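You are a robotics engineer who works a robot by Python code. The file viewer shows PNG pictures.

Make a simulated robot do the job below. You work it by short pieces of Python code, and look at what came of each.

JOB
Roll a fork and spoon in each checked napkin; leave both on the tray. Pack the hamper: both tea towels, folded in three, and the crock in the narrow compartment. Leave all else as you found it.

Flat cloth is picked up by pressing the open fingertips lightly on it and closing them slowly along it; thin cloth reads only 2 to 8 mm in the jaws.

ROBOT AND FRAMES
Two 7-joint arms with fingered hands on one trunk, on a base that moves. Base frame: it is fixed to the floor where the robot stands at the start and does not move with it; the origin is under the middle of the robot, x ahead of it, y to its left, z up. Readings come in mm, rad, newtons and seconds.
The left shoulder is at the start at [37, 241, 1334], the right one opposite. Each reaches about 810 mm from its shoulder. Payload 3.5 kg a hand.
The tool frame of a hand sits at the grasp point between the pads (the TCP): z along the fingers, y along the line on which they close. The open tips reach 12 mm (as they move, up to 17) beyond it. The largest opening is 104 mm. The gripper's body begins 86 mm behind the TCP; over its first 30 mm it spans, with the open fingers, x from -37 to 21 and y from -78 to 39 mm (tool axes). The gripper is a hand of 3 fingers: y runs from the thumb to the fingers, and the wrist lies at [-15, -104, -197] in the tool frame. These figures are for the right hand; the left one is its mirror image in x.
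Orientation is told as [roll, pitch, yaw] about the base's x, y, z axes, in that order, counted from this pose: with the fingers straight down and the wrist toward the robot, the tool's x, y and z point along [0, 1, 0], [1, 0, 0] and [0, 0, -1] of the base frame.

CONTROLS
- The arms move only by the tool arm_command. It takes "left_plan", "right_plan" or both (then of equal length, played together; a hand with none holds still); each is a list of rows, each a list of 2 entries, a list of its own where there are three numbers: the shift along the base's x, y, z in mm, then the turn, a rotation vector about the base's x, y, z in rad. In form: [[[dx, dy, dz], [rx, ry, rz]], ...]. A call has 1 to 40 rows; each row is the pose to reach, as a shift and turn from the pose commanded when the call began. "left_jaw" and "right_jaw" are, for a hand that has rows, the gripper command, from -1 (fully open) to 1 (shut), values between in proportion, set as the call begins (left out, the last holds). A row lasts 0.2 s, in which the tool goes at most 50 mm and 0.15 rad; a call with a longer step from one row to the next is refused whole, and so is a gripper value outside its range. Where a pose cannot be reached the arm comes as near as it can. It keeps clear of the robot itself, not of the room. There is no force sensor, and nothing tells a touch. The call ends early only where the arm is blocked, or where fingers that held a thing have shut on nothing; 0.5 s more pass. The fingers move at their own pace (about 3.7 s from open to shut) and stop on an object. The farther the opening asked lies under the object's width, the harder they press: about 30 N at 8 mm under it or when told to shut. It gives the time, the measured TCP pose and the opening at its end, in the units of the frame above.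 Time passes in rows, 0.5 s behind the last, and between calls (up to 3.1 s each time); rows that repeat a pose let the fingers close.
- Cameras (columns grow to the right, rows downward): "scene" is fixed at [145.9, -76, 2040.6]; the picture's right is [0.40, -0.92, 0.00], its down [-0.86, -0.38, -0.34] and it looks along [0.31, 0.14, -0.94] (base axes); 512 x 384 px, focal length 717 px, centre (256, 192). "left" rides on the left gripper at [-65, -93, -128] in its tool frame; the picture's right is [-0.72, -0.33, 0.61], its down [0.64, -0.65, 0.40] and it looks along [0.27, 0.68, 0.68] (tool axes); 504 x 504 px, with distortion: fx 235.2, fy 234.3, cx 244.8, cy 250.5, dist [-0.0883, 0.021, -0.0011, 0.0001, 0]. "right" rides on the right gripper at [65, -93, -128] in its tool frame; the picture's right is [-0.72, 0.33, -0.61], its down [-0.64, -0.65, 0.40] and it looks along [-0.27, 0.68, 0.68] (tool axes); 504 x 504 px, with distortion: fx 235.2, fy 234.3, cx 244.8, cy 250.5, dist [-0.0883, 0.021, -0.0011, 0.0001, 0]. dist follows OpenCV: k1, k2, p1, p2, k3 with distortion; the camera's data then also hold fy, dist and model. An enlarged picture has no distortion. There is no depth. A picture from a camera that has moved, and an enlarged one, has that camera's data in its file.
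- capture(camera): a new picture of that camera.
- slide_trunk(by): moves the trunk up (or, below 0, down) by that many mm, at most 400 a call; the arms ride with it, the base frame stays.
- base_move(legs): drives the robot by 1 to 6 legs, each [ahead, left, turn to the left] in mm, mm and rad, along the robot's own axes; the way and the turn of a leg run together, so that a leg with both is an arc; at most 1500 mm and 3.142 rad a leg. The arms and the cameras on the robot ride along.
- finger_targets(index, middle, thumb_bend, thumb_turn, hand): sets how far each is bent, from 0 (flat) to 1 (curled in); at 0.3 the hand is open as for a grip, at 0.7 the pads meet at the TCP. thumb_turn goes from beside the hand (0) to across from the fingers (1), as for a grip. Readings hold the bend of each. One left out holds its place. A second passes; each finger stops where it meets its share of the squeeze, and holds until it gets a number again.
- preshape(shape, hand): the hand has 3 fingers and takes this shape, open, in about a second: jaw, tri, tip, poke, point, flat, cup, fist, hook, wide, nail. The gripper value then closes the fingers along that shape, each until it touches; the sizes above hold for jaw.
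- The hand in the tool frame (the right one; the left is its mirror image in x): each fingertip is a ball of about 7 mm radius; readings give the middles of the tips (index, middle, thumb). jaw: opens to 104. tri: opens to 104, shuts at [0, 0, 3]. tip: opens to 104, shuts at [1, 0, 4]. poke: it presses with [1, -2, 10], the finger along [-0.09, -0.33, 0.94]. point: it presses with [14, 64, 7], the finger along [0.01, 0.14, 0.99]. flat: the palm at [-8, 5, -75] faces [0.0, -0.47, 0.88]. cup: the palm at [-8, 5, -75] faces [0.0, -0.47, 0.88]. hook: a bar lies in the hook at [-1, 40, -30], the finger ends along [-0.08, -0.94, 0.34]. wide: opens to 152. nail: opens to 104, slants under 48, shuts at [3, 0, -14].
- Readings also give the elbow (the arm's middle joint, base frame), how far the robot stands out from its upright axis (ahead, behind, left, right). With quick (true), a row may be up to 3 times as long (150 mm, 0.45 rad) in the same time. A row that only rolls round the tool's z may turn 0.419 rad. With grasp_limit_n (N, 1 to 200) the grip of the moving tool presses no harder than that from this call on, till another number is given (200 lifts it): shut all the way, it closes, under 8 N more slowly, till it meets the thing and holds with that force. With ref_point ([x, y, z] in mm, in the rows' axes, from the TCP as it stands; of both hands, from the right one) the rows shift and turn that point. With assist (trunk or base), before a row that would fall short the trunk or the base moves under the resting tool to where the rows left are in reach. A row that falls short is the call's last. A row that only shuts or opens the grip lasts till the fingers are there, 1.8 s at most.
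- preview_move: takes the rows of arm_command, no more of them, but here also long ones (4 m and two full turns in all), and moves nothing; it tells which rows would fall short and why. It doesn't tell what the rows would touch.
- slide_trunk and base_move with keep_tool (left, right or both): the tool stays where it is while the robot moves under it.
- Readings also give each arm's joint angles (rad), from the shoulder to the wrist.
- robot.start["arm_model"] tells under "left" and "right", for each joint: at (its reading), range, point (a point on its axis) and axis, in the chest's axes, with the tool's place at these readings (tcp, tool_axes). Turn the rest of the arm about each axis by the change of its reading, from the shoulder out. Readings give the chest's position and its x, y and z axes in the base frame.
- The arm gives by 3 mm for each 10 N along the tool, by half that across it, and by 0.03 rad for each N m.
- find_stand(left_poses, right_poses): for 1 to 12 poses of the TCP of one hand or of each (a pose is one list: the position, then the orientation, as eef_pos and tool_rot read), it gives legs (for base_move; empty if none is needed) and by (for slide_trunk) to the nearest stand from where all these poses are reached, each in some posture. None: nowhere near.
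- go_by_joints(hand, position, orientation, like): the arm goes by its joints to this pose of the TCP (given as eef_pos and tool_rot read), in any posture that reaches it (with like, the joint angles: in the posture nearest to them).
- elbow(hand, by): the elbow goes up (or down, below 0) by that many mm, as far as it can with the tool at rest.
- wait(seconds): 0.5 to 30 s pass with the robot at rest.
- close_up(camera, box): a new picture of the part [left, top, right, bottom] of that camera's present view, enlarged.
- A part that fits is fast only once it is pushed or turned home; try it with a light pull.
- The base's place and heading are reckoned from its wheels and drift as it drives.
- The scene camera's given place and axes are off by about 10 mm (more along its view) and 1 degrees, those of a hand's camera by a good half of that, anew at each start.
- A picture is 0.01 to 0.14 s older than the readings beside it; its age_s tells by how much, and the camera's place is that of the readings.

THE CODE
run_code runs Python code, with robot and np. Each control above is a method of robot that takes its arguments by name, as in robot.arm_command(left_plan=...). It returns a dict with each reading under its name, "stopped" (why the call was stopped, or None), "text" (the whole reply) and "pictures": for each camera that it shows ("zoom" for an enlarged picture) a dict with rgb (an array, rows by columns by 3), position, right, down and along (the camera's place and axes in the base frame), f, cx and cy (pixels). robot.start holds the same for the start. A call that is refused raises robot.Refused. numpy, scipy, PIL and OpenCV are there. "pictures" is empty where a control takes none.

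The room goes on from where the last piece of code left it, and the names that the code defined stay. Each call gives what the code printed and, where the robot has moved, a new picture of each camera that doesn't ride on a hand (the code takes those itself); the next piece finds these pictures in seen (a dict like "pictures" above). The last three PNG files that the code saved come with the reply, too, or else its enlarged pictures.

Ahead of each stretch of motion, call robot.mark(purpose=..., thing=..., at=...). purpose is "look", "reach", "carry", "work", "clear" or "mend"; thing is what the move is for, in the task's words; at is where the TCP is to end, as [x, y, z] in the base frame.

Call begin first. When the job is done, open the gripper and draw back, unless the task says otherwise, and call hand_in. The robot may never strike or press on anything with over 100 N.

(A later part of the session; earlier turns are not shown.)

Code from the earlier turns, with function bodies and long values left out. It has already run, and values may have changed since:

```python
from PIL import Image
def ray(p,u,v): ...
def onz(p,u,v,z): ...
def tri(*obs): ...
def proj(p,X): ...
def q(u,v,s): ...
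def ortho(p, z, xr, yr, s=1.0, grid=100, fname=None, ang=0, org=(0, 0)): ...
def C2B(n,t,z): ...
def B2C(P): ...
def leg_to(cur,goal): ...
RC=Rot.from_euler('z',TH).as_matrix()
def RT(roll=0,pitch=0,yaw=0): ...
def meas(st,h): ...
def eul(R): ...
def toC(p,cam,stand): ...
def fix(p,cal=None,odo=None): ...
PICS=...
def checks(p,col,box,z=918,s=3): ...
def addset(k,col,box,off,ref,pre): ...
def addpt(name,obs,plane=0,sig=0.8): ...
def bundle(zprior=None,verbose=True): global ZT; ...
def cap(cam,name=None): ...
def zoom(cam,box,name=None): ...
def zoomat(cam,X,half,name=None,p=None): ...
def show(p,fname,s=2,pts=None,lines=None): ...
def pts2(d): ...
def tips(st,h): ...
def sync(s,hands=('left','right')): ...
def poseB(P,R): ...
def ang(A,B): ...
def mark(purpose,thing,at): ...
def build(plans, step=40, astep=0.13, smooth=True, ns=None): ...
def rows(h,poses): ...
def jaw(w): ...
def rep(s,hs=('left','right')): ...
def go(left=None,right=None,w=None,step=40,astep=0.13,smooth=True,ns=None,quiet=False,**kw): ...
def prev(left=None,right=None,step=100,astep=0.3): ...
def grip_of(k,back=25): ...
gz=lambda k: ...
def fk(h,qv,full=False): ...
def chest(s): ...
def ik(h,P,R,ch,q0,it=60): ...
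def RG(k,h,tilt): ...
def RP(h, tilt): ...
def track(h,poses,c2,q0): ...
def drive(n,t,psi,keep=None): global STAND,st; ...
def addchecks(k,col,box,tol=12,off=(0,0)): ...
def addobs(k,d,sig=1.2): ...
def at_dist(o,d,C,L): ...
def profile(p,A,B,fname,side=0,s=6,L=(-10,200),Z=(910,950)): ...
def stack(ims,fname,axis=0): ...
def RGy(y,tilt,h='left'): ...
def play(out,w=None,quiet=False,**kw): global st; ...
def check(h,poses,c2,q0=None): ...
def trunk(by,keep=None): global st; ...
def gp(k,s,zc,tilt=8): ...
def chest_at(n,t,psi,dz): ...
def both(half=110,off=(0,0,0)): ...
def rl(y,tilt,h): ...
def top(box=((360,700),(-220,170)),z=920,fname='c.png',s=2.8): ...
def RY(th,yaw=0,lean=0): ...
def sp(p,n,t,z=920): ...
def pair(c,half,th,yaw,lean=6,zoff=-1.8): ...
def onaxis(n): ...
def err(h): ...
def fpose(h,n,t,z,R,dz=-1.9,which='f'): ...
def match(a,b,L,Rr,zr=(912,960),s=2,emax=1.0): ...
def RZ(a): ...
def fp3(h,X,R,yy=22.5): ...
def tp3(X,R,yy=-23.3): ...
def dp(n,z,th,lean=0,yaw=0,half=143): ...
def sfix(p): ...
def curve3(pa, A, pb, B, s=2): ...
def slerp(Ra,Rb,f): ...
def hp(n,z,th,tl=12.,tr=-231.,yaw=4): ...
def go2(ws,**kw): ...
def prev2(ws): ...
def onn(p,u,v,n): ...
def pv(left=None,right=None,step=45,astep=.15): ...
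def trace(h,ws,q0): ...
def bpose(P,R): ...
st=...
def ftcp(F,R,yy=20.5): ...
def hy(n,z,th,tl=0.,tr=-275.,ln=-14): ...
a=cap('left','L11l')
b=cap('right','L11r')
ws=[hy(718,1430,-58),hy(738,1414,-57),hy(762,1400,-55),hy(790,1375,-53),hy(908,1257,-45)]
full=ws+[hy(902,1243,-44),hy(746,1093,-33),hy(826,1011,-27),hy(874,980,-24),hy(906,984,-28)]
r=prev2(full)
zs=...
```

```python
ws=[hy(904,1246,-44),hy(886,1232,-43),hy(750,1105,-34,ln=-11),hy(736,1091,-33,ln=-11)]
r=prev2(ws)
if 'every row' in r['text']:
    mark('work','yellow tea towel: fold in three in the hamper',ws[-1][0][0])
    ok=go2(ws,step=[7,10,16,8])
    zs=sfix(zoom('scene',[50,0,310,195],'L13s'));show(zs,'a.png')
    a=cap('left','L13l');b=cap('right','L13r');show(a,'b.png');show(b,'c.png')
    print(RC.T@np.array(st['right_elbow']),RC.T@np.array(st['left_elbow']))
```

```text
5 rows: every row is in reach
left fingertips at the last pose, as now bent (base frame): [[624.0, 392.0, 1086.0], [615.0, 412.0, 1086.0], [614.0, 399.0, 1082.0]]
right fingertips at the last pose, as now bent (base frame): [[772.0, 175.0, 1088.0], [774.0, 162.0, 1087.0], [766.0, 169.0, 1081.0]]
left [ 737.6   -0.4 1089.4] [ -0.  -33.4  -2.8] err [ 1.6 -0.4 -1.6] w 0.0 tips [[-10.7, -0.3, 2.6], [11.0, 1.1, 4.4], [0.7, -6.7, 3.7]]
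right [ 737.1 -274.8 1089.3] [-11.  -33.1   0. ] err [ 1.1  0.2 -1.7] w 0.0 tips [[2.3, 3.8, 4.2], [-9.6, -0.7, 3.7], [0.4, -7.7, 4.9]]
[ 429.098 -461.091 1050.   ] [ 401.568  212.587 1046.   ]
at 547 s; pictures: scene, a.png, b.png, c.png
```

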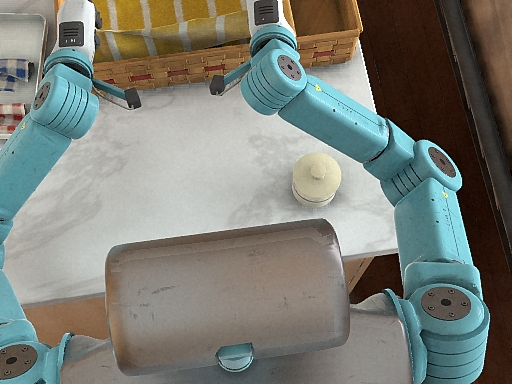

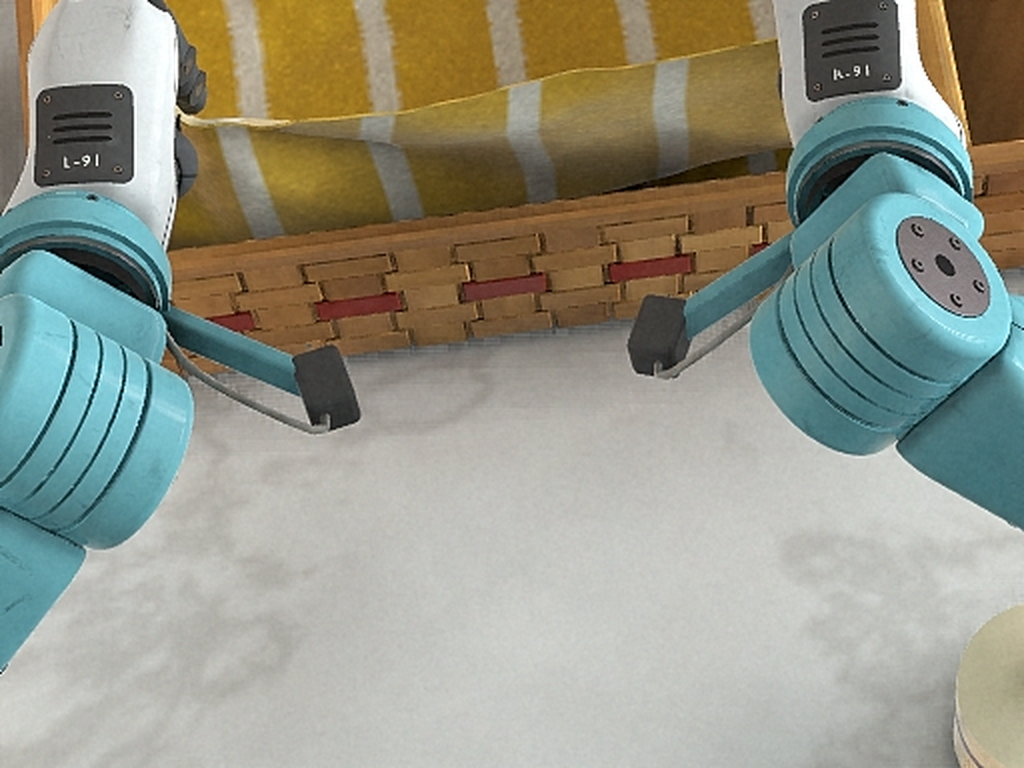

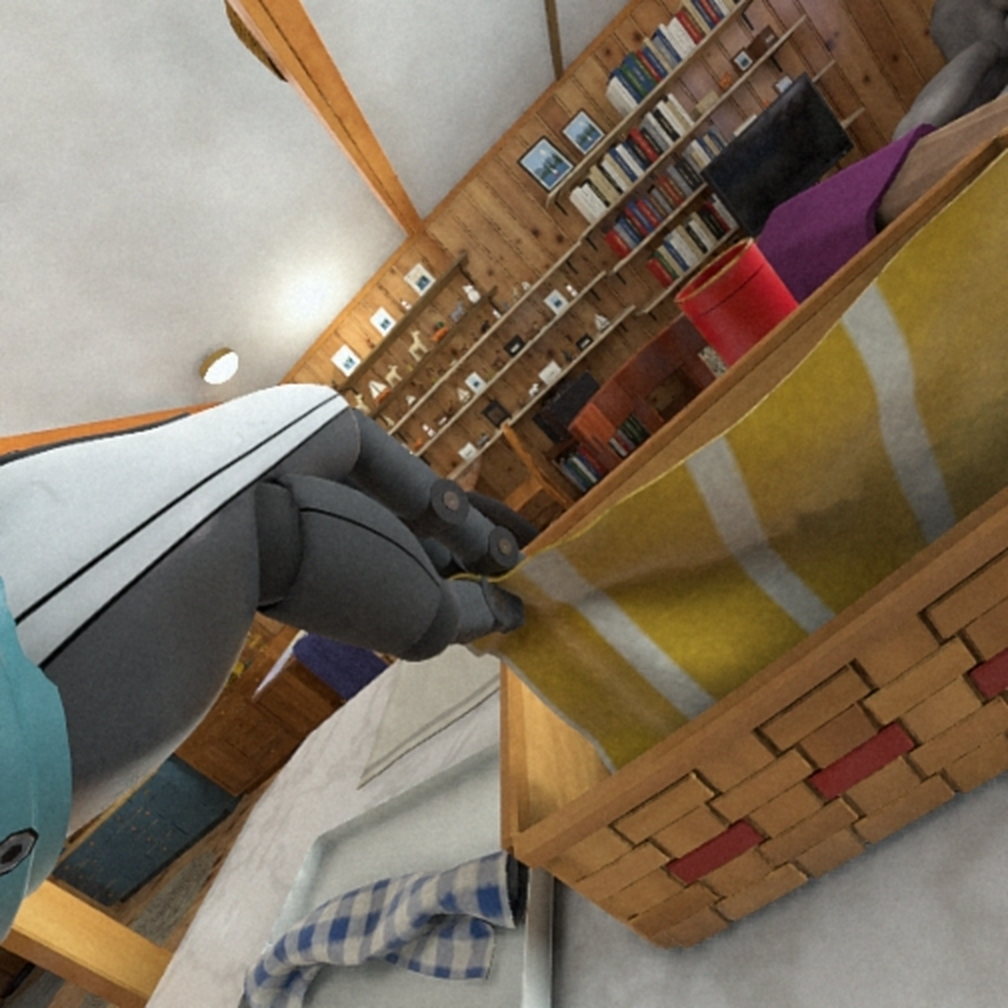

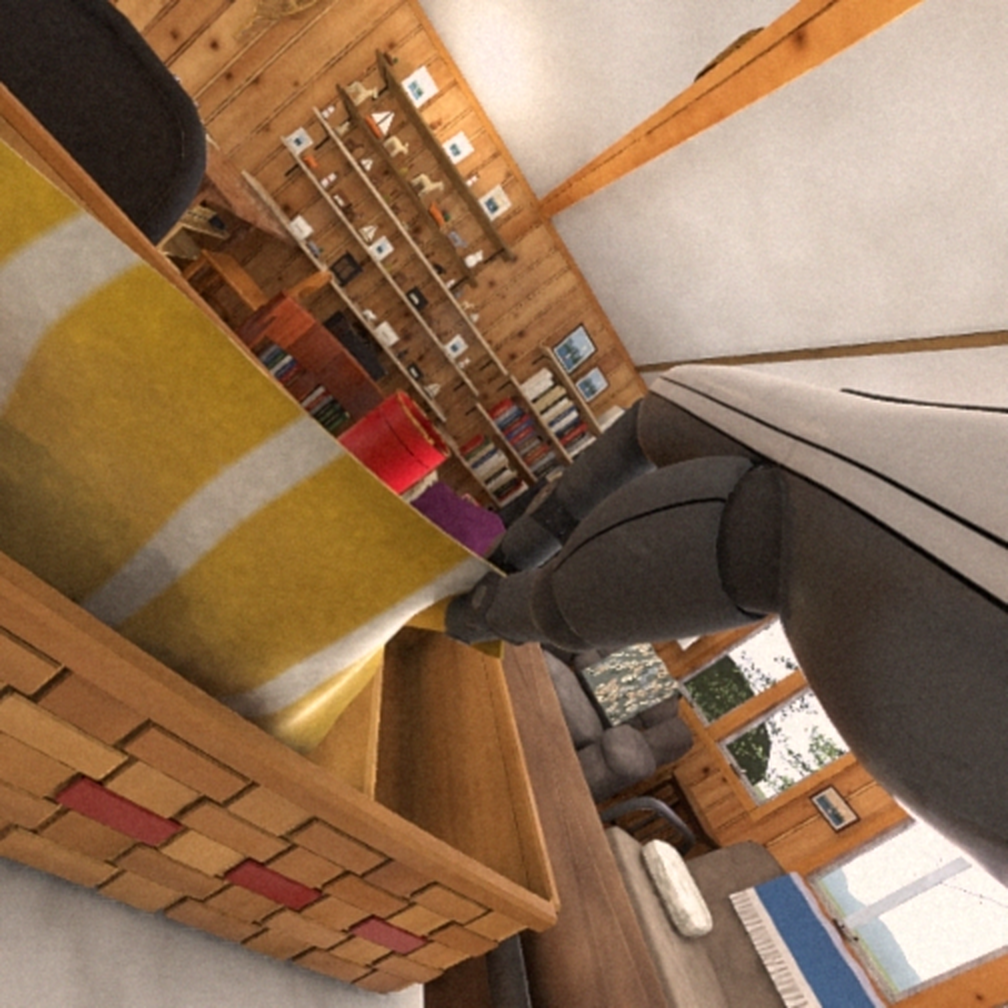

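```python
ws=[hy(739,1079,-32,ln=-10),hy(757,1066,-31,ln=-9),hy(818,1012,-27,ln=-7),hy(866,980,-24,ln=-6)]
r=prev2(ws)
if 'every row' in r['text']:
    mark('work','yellow tea towel: fold in three in the hamper',ws[-1][0][0])
    ok=go2(ws,step=[7,10,15,10])
    zs=sfix(zoom('scene',[50,0,310,195],'L14s'));show(zs,'a.png')
    a=cap('left','L14l');b=cap('right','L14r');show(a,'b.png');show(b,'c.png')
    print(RC.T@np.array(st['right_elbow']),RC.T@np.array(st['left_elbow']))
```

```text
4 rows: every row is in reach
left fingertips at the last pose, as now bent (base frame): [[733.0, 463.0, 975.0], [725.0, 483.0, 974.0], [723.0, 470.0, 973.0]]
right fingertips at the last pose, as now bent (base frame): [[881.0, 246.0, 976.0], [883.0, 233.0, 975.0], [873.0, 240.0, 971.0]]
left [867.3  -1.  978.5] [  0.2 -24.5  -2.9] err [ 1.3 -1.  -1.5] w 0.0 tips [[-10.7, -0.3, 2.6], [11.0, 1.1, 4.4], [0.7, -5.6, 3.0]]
right [ 867.3 -275.4  977.7] [ -6.2 -24.1   0.1] err [ 1.3 -0.4 -2.3] w 0.0 tips [[2.3, 3.8, 4.2], [-10.9, 0.1, 3.8], [0.4, -7.7, 4.9]]
[ 453.182 -411.152 1075.   ] [ 443.184  142.636 1066.   ]
at 551 s; pictures: scene, a.png, b.png, c.png
```

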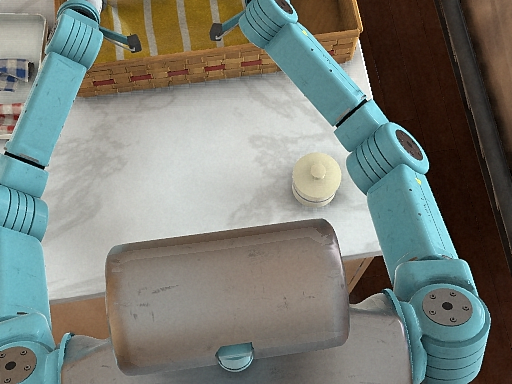

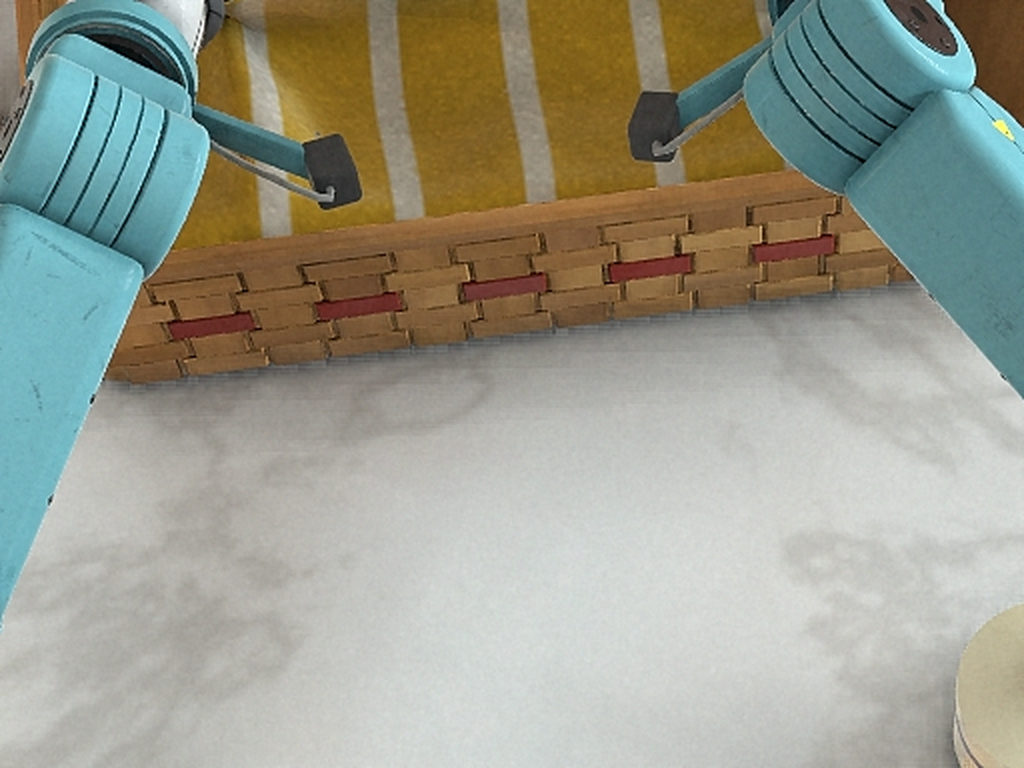

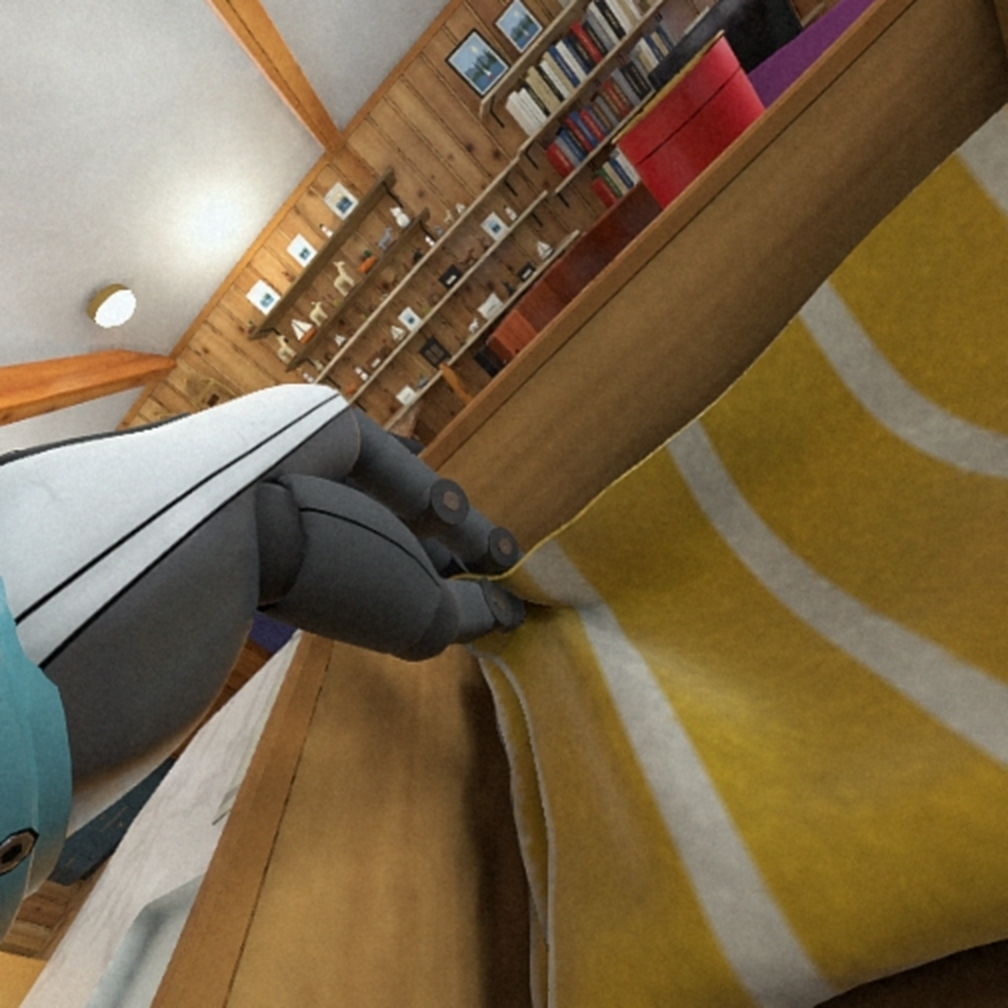

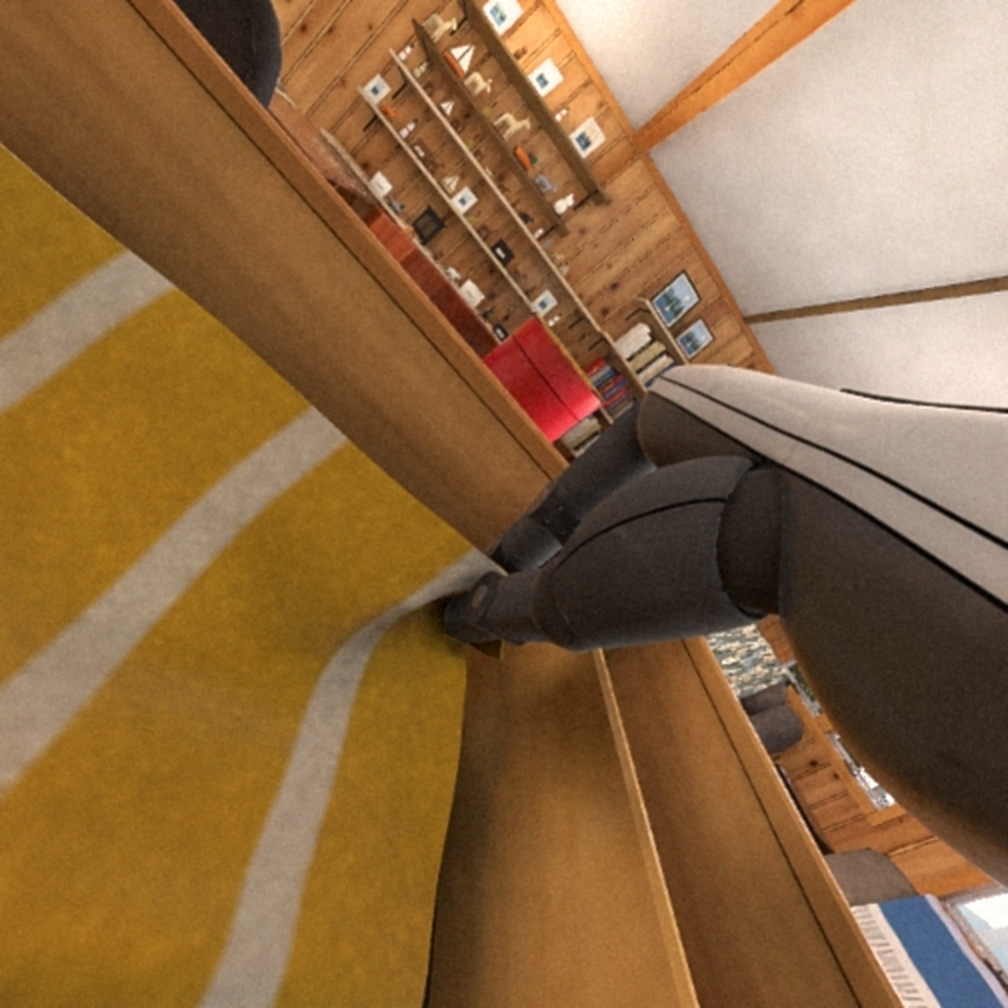

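```python
for uv in [(840,988),(1000,941)]: print([onz(a,*q(*uv,2),zz).round(0) for zz in (950,960)])
ws=[hy(876,978,-25,ln=-6),hy(886,978,-26,ln=-6),hy(902,984,-28,ln=-6),hy(902,1018,-28,ln=-6)]
r=prev2(ws)
if 'every row' in r['text']:
    mark('clear','yellow tea towel',ws[-1][0][0])
    ok=go2(ws,w=26,ns=[3,2,2,2])
    a=cap('left','L15l');b=cap('right','L15r');show(a,'a.png');show(b,'b.png')
```

```text
[array([749., -33., 950.]), array([747., -36., 960.])]
[array([747., -56., 950.]), array([745., -57., 960.])]
4 rows: every row is in reach
left fingertips at the last pose, as now bent (base frame): [[764.0, 482.0, 1013.0], [755.0, 503.0, 1012.0], [754.0, 490.0, 1011.0]]
right fingertips at the last pose, as now bent (base frame): [[911.0, 265.0, 1015.0], [914.0, 253.0, 1014.0], [904.0, 259.0, 1009.0]]
left [ 903.3   -1.  1016.6] [  0.3 -28.1  -3. ] err [ 1.3 -1.  -1.4] w 27.0 tips [[-5.6, 19.9, 3.9], [11.1, 19.2, 3.9], [0.3, -21.4, 2.9]]
right [ 903.4 -275.3 1016.1] [ -6.3 -28.    0.2] err [ 1.4 -0.3 -1.9] w 25.4 tips [[5.8, 20.9, 3.8], [-11.5, 19.9, 4.2], [0.1, -21.6, 2.8]]
at 553 s; pictures: scene, a.png, b.png
```

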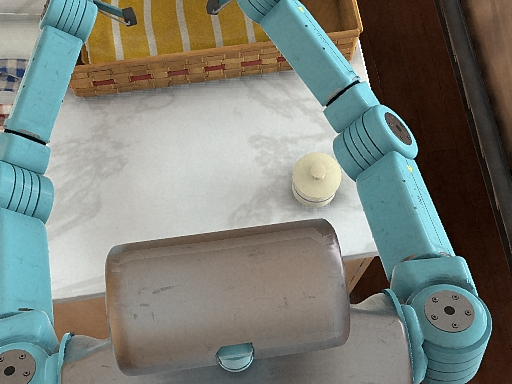

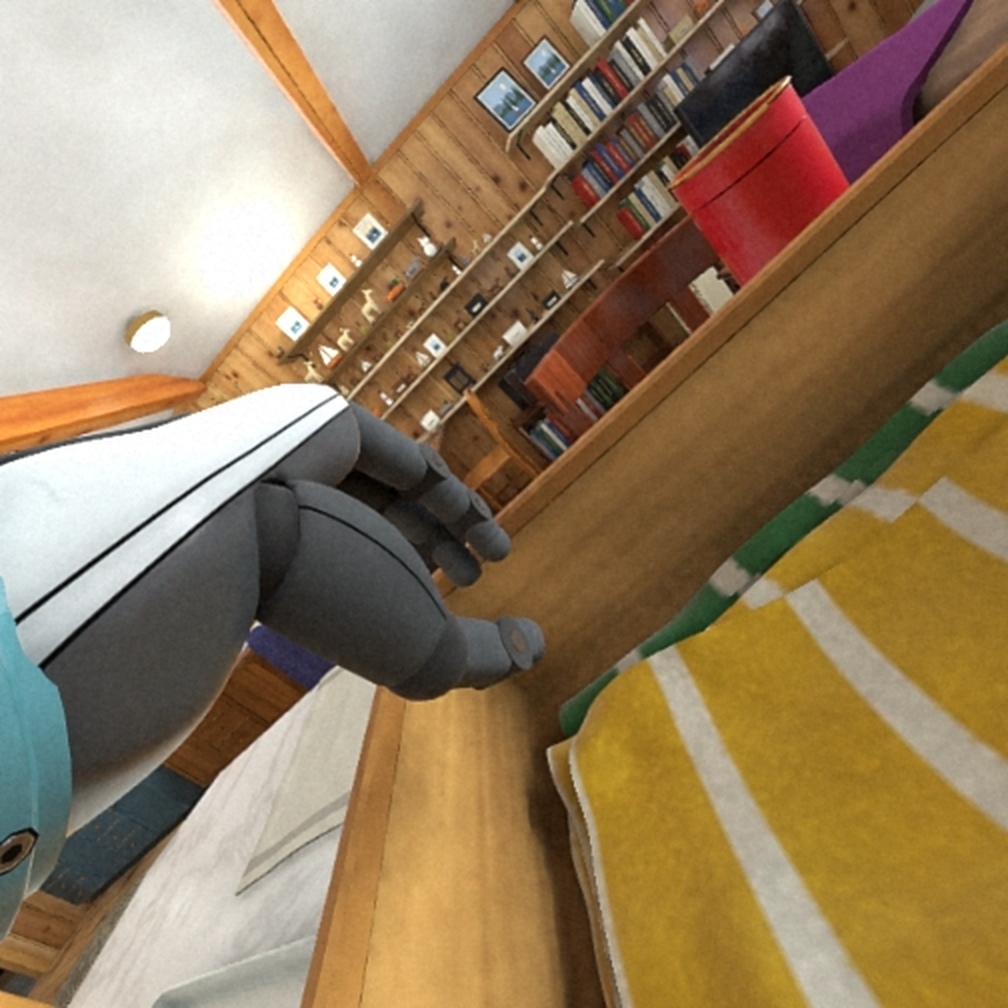

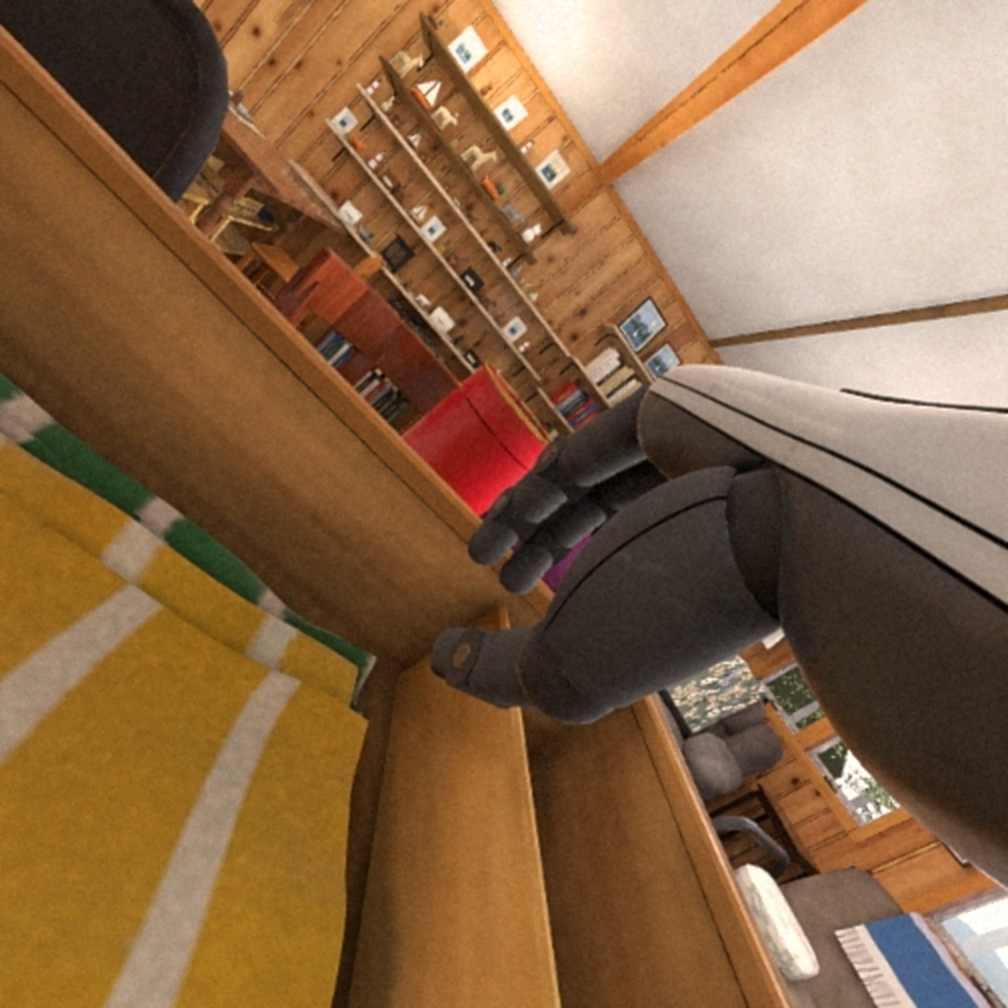

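```python
ia=ortho(a,950,(720,1000),(-440,100),1.8,grid=50);ib=ortho(b,950,(720,1000),(-440,100),1.8,grid=50)
I=Image.new('RGB',(ia.width,ia.height*2));I.paste(ia,(0,0));I.paste(ib,(0,ia.height));I.save('a.png')
zc=sfix(zoom('scene',[272,146,360,212],'M0c'));show(zc,'b.png')
old=fix(PICS['L2zl']);show(fix(PICS['L0l']),None).crop((440,800,640,1000)).resize((800,800),Image.LANCZOS).save('c.png')
```

```text
at 553 s; pictures: a.png, b.png, c.png
```

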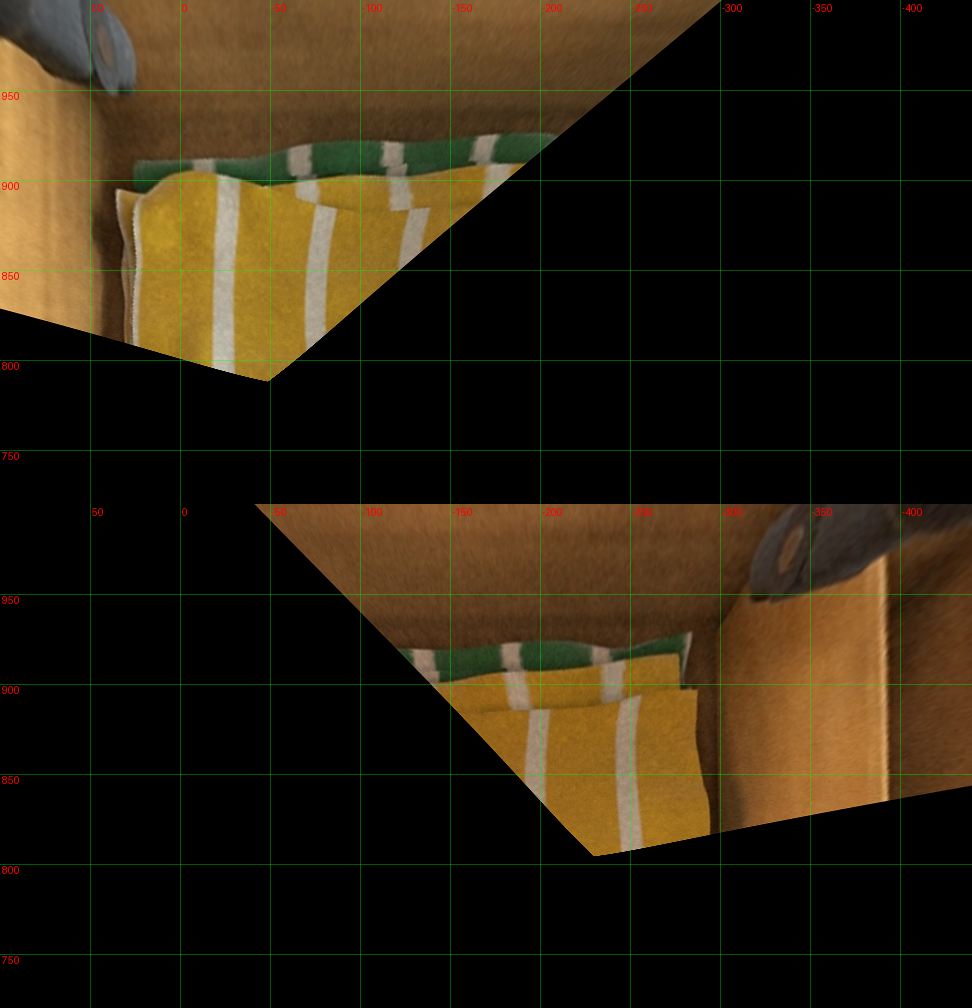

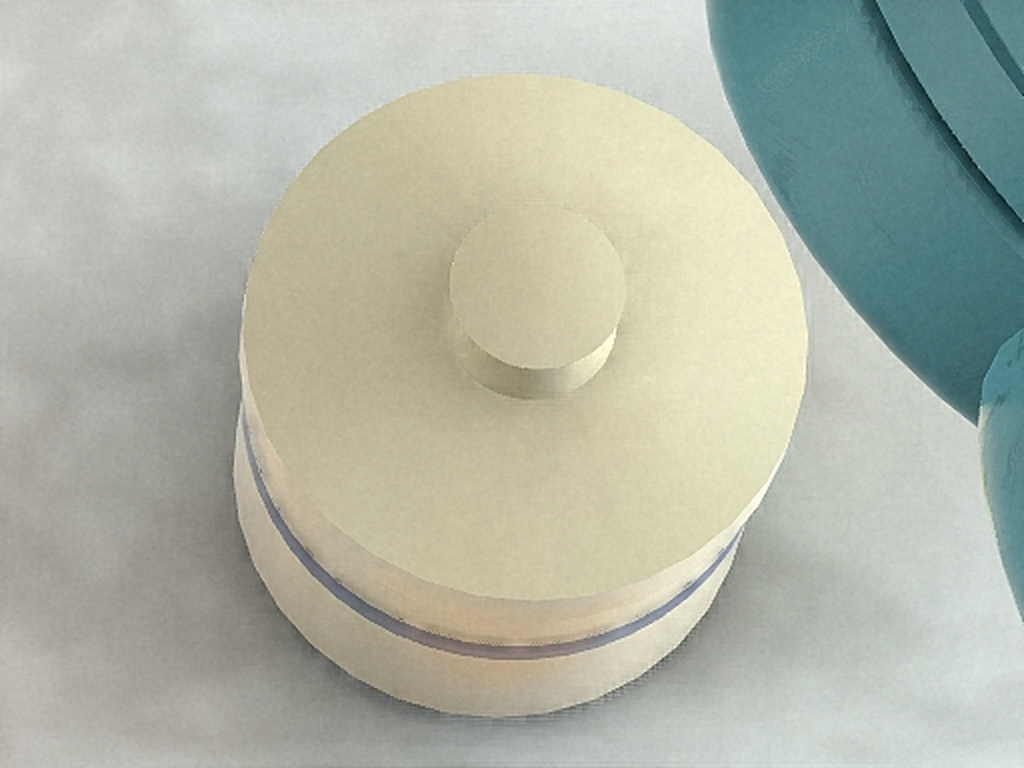

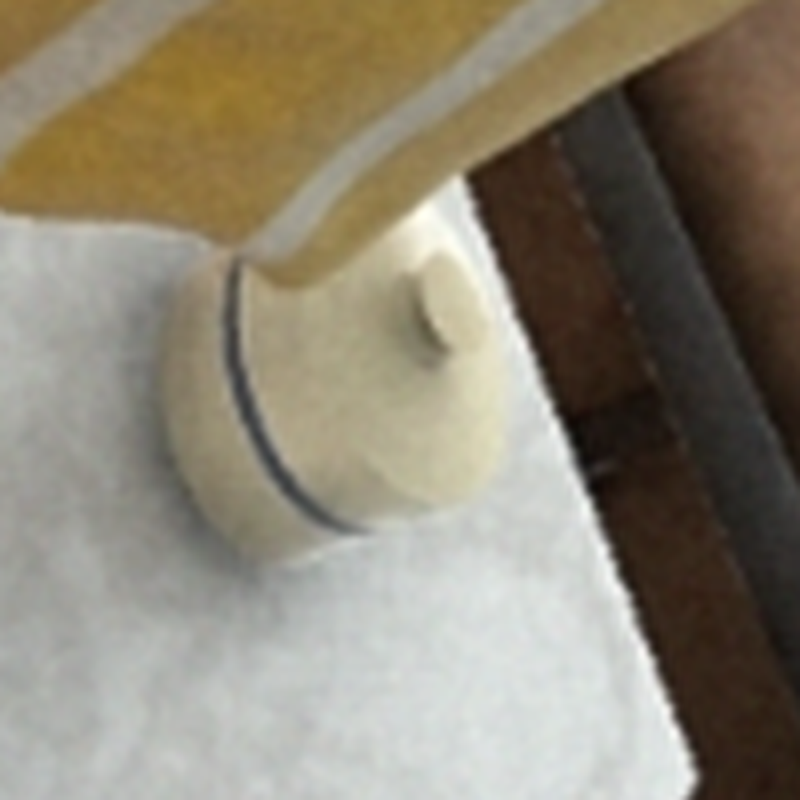

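```python
def circ(p,uvs,z,s=2):
    X=np.array([onz(p,*q(*uv,s),z)[:2] for uv in uvs]);A=np.c_[2*X,np.ones(len(X))];c=np.linalg.lstsq(A,(X**2).sum(1),rcond=None)[0]
    return c[:2].round(1),round(float(np.sqrt(c[2]+c[0]**2+c[1]**2)),1)
print('bottom',circ(zc,[(234,490),(262,580),(330,660),(410,705),(500,716),(600,692),(680,638),(725,570)],916))
for z_ in (965,975,985): print(z_,'lid',circ(zc,[(245,320),(290,190),(400,98),(530,73),(680,125),(780,235),(807,350),(765,490),(660,575),(530,601),(400,565),(290,470)],z_))
print('knob',tri((zc,*q(538,285,2)),(old,*q(418,769,2))))
print('knob2',tri((zc,*q(538,285,2)),(fix(PICS['L0l']),*q(440+452/4,800+303/4,2))))
# narrow compartment from the right camera (L14r, L15r)
b14=fix(PICS['L14r']);b13=fix(PICS['L13r']);b15=fix(PICS['L15r'])
def line3(obs):
    # lines parallel to n: intersect in (t,z)
    A=[];B=[]
    for p,uv in obs:
        o,d=ray(p,*q(*uv,2));nn=np.array([-d[2],d[1]]);nn/=np.linalg.norm(nn);A.append(nn);B.append(nn@o[1:])
    A=np.array(A);B=np.array(B);x=np.linalg.lstsq(A,B,rcond=None)[0];return x.round(1),(A@x-B).round(1)
zs_=sfix(fix(PICS['L11s'])) if False else sfix(fix(PICS['L11s']))
print('divider top',line3([(b14,(600,660)),(b14,(690,1000)),(b15,(520,720)),(b15,(552,1000)),(zs_,(944,20)),(zs_,(966,140))]))
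zh=sfix(zoom('scene',[265,0,385,90],'M0h'));show(zh,'a.png');zr=zoom('right',[230,300,430,500],'M0r');show(zr,'b.png')
```

```text
bottom (array([ 482.7, -322.9]), 36.8)
965 lid (array([ 485.2, -324.8]), 39.3)
975 lid (array([ 481.5, -323.2]), 38.9)
985 lid (array([ 477.9, -321.6]), 38.5)
knob (array([ 485.575, -324.467,  986.826]), [1.4, 1.4])
knob2 (array([ 484.834, -324.205,  987.848]), [1.0, 1.0])
divider top (array([-329.6,  990.9]), array([ 0.4,  1.1, -0.6, -1.1,  0.6, -0.2]))
at 553 s; pictures: a.png, b.png
```

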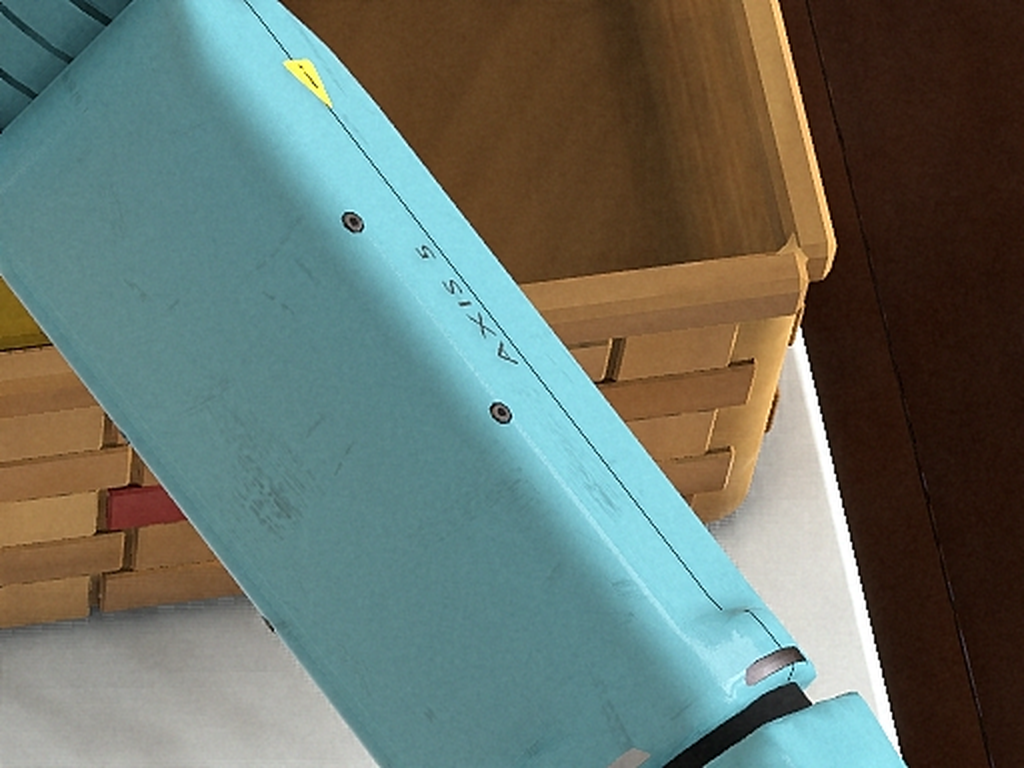

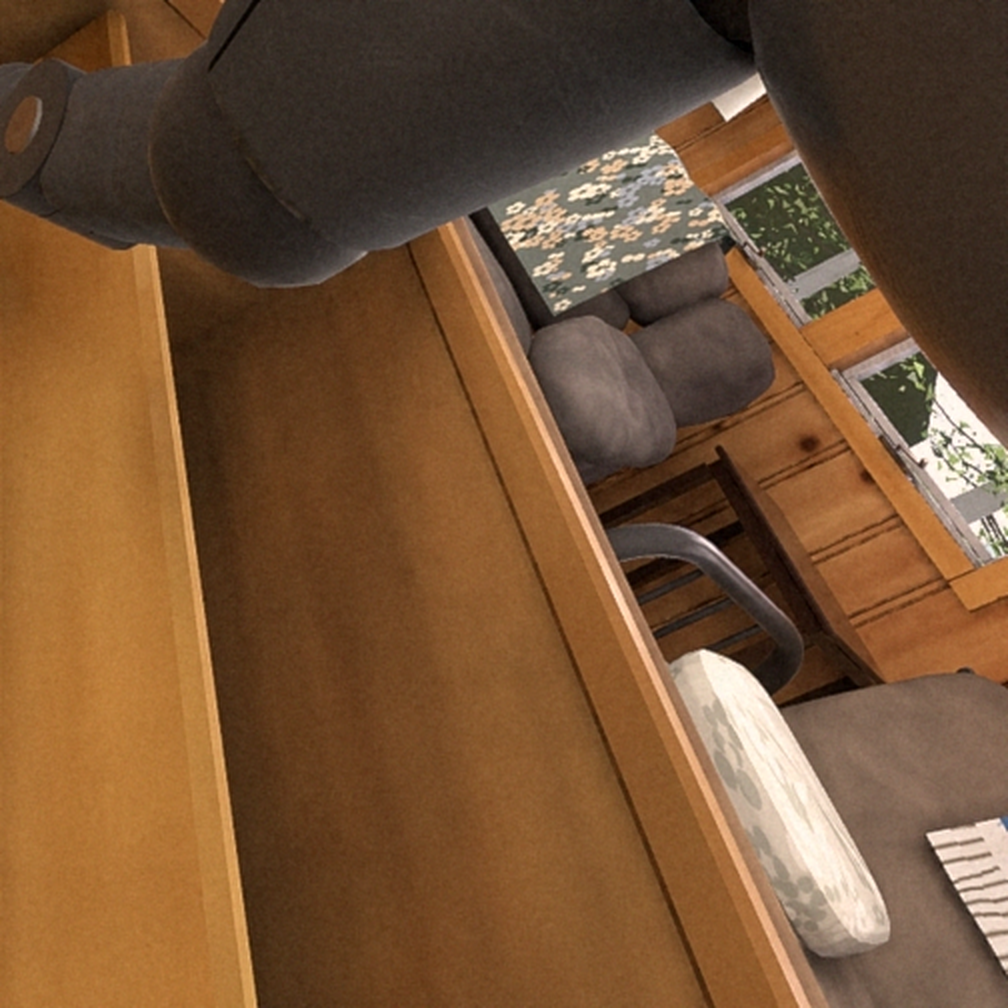

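```python
print('divider base',line3([(b15,(394,700)),(b15,(356,920)),(b14,(503,680)),(b14,(487,850)),(zs_,(907,10)),(zs_,(929,145))]))
j12=dict(fix(PICS['J12z']));j12['position']=j12['position']+[0.4,-2.1,0]
print('divider base 2',line3([(j12,(662,320)),(j12,(662,950)),(zs_,(907,10)),(zs_,(929,145))]))
print('right rim inner',[onz(zh,*q(*uv,2),1015).round(1) for uv in [(790,232),(742,5)]],line3([(zh,(790,232)),(zh,(742,5)),(zr,(445,240)),(zr,(780,990))]))
print('right wall base',[onz(zh,*q(*uv,2),925).round(1) for uv in [(655,150),(640,30)]])
for dz in (-45,-60,-75):
    c3=chest_at(119.5,-154,-.2,dz)
    for th in (0,-6):
        print(dz,th,check('right',[(np.array(p,float),RY(th)) for p in [(484,-324,1050),(484,-324,945),(650,-370,1075),(810,-380,1075),(810,-380,955)]],c3,st['right_joint angles']))
```

```text
divider base (array([-318.4,  939.6]), array([-10.1, -10.5,  10.4,   4.4,   4.5,   2.6]))
divider base 2 (array([-324.9,  920.8]), array([-0.2,  0.2,  1. , -1. ]))
right rim inner [array([ 717.6, -431.5, 1015. ]), array([ 770.4, -432.5, 1015. ])] (array([-432.8, 1012.1]), array([-0.5,  0.5, -0.4,  0.4]))
right wall base [array([ 796.9, -431.3,  925. ]), array([ 827. , -433.9,  925. ])]
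-45 0 [(12, 2.5, -2.0, 1093), (0, 2.4, -1.6, 1050), (0, 1.9, -1.7, 1118), (0, 1.0, -1.3, 1197), (0, 0.8, -1.0, 1157)]
-45 -6 [(26, 2.5, -2.0, 1057), (0, 2.4, -1.6, 1051), (0, 2.0, -1.6, 1111), (0, 1.1, -1.3, 1176), (0, 1.0, -1.0, 1136)]
-60 0 [(15, 2.5, -2.0, 1106), (0, 2.4, -1.7, 1036), (0, 1.9, -1.8, 1108), (0, 1.0, -1.3, 1187), (0, 0.8, -1.1, 1143)]
-60 -6 [(29, 2.5, -2.0, 1081), (0, 2.5, -1.6, 1037), (0, 2.0, -1.7, 1101), (0, 1.1, -1.3, 1166), (0, 1.0, -1.0, 1123)]
-75 0 [(17, 2.5, -2.0, 1116), (0, 2.5, -1.8, 1022), (0, 1.9, -1.8, 1099), (0, 1.0, -1.4, 1178), (0, 0.9, -1.1, 1129)]
-75 -6 [(32, 2.5, -2.0, 1100), (5, 2.5, -1.7, 1023), (0, 2.0, -1.7, 1091), (0, 1.2, -1.3, 1156), (0, 1.1, -1.1, 1110)]
at 553 s; pictures: none, as the robot has not moved
```

```python
mark('clear','yellow tea towel',[903,-275,1090])
trunk(75)
Rc=RZ(-8)@RY(0);PC=np.array([484,-322,944.])
Rw=[(np.array([760,-300,1090.]),RZ(-3)@RY(-14)),(np.array([600,-322,1045.]),Rc),(np.array([540,-326,1020.]),Rc)]
Lw=[(np.array([780,30,1100.]),RY(-20)),(np.array([620,90,1110.]),RY(-12)),(np.array([570,110,1110.]),RY(-10))]
rest=[(np.array([492,-323,990.]),Rc),(PC,Rc),(PC+[0,0,20],Rc),(np.array([540,-335,1020.]),Rc),(np.array([620,-360,1075.]),RZ(-4)@RY(0)),(np.array([810,-380,1070.]),RY(0)),(np.array([810,-380,948.]),RY(0))]
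t_=pv(right=Rw+rest);print(t_);print(pv(left=Lw,right=Rw))
if 'every row' in t_[0]:
    mark('reach','crock',PC)
    ok=go(left=Lw,right=Rw,w={'right':104},step=[42,42,25])
    b=cap('right','M1r');show(b,'a.png');print(RC.T@np.array(st['right_elbow']))
```

```text
[ 146.318 -154.758 1290.1  ] 4.048449950729981 None
left [ 903.2   -1.2 1089.3] [  0.2 -27.9  -3. ] err [0. 0. 0.] w 27.0 tips [[-5.6, 19.9, 3.9], [11.1, 19.2, 3.9], [0.3, -21.4, 2.9]]
right [ 903.4 -274.8 1089.2] [ -6.4 -27.9   0.3] err [0. 0. 0.] w 25.4 tips [[5.8, 20.9, 3.8], [-11.5, 19.9, 4.2], [0.1, -21.6, 2.8]]
('every row is in reach', 28)
('every row is in reach', 10)
left [ 570.3  110.7 1111.9] [ -0.2 -10.3   0.2] err [0.3 0.7 1.9] w 27.0 tips [[-5.6, 19.9, 3.9], [11.1, 19.2, 3.9], [0.3, -21.4, 2.9]]
right [ 539.8 -326.7 1022. ] [ 0.2  0.  -8.1] err [-0.2 -0.7  2. ] w 101.5 tips [[5.7, 58.8, 2.2], [-11.1, 58.7, 4.0], [0.6, -59.0, 0.8]]
[ 304.774 -501.975 1042.   ]
at 558 s; pictures: scene, a.png
```

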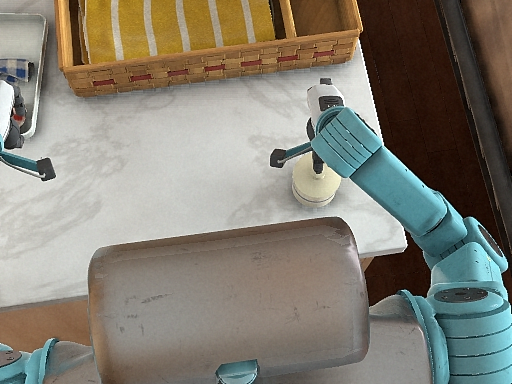

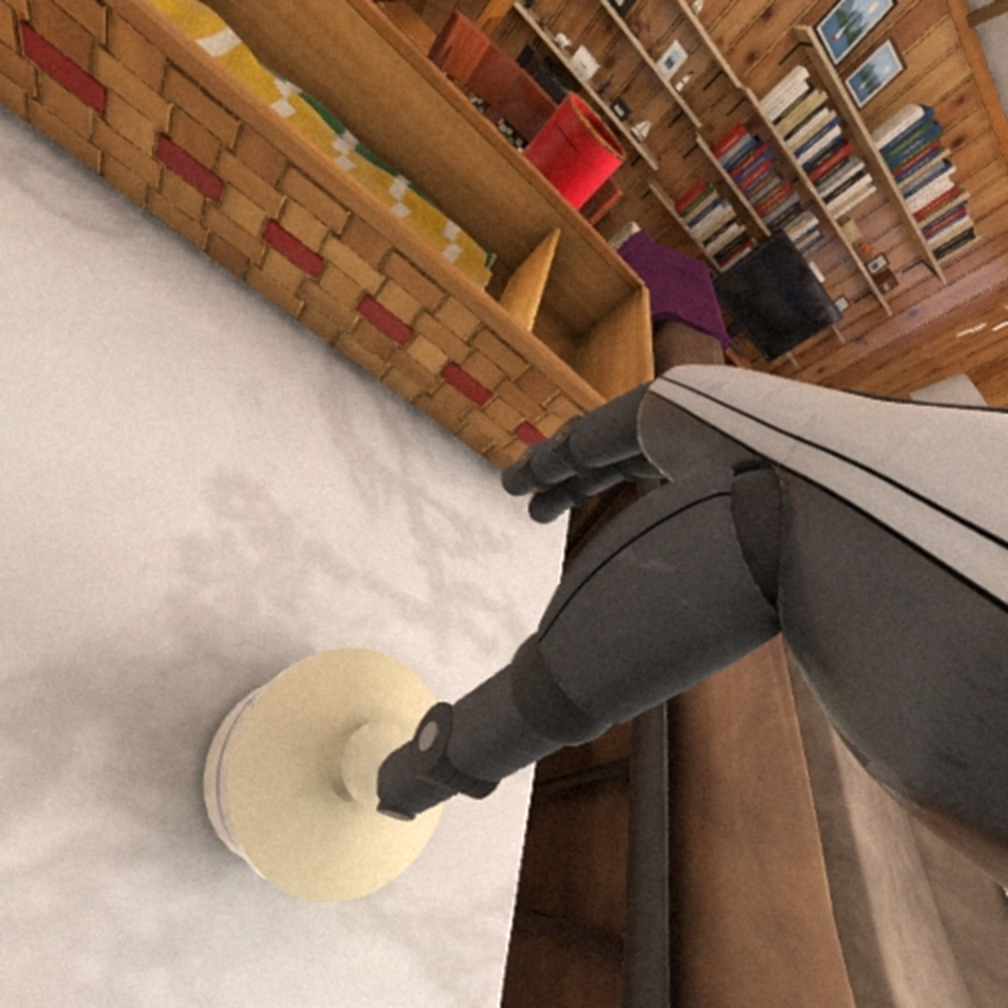

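```python
zb=zoomat('right',[484,-324,965],80,'M1z');show(zb,'a.png')
pts=[(345,648),(290,668),(245,715),(226,780),(240,845),(275,885),(330,901),(390,880),(430,830),(420,690),(385,658)]
for z_ in (962,970,978): print(z_,circ(b,pts,z_))
for z_ in (962,970,978): print(z_,'scene',circ(zc,[(245,320),(290,190),(400,98),(530,73),(680,125),(780,235),(807,350),(765,490),(660,575),(530,601),(400,565),(290,470)],z_))
```

```text
962 (array([ 487.3, -327.5]), 41.6)
970 (array([ 486.2, -324.3]), 39.8)
978 (array([ 485.1, -321.1]), 37.9)
962 scene (array([ 486.3, -325.3]), 39.4)
970 scene (array([ 483.4, -324. ]), 39.1)
978 scene (array([ 480.4, -322.7]), 38.8)
at 558 s; pictures: a.png
```

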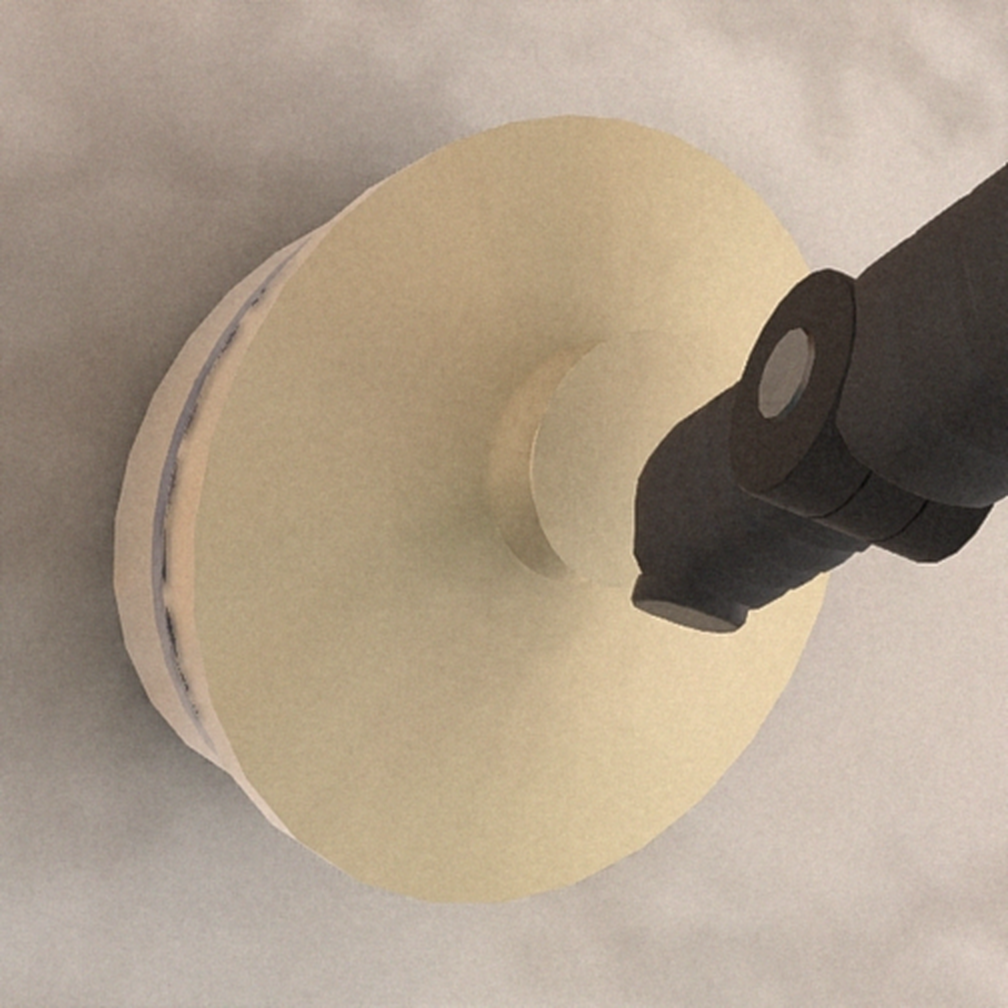

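```python
PC=np.array([485.5,-322.3,943.])
Rw=[(np.array([500,-324,1000.]),Rc),(np.array([487,-322.5,984.]),Rc),(PC,Rc)]
t_=pv(right=Rw);print(t_)
if 'every row' in t_[0]:
    ok=go(right=Rw,step=[22,14,14])
    if ok:
        ok=go(right=[(PC,Rc)],w=0,ns=[5],grasp_limit_n=22)
        zb=zoomat('right',PC,110,'M2z');show(zb,'a.png');print(RC.T@np.array(st['right_elbow']))
```

```text
('every row is in reach', 3)
right [ 485.1 -322.7  945.5] [ 0.2  0.  -8.1] err [-0.4 -0.4  2.5] w 101.5 tips [[5.7, 58.8, 2.2], [-11.1, 58.7, 4.0], [0.6, -59.0, 0.8]]
right [ 485.2 -322.6  945.7] [ 0.2 -0.1 -8.1] err [-0.3 -0.3  2.7] w 77.8 tips [[5.2, 41.8, 4.8], [-11.7, 40.0, 3.8], [-0.1, -42.6, 4.3]]
[ 227.101 -524.268 1021.   ]
at 563 s; pictures: scene, a.png
```

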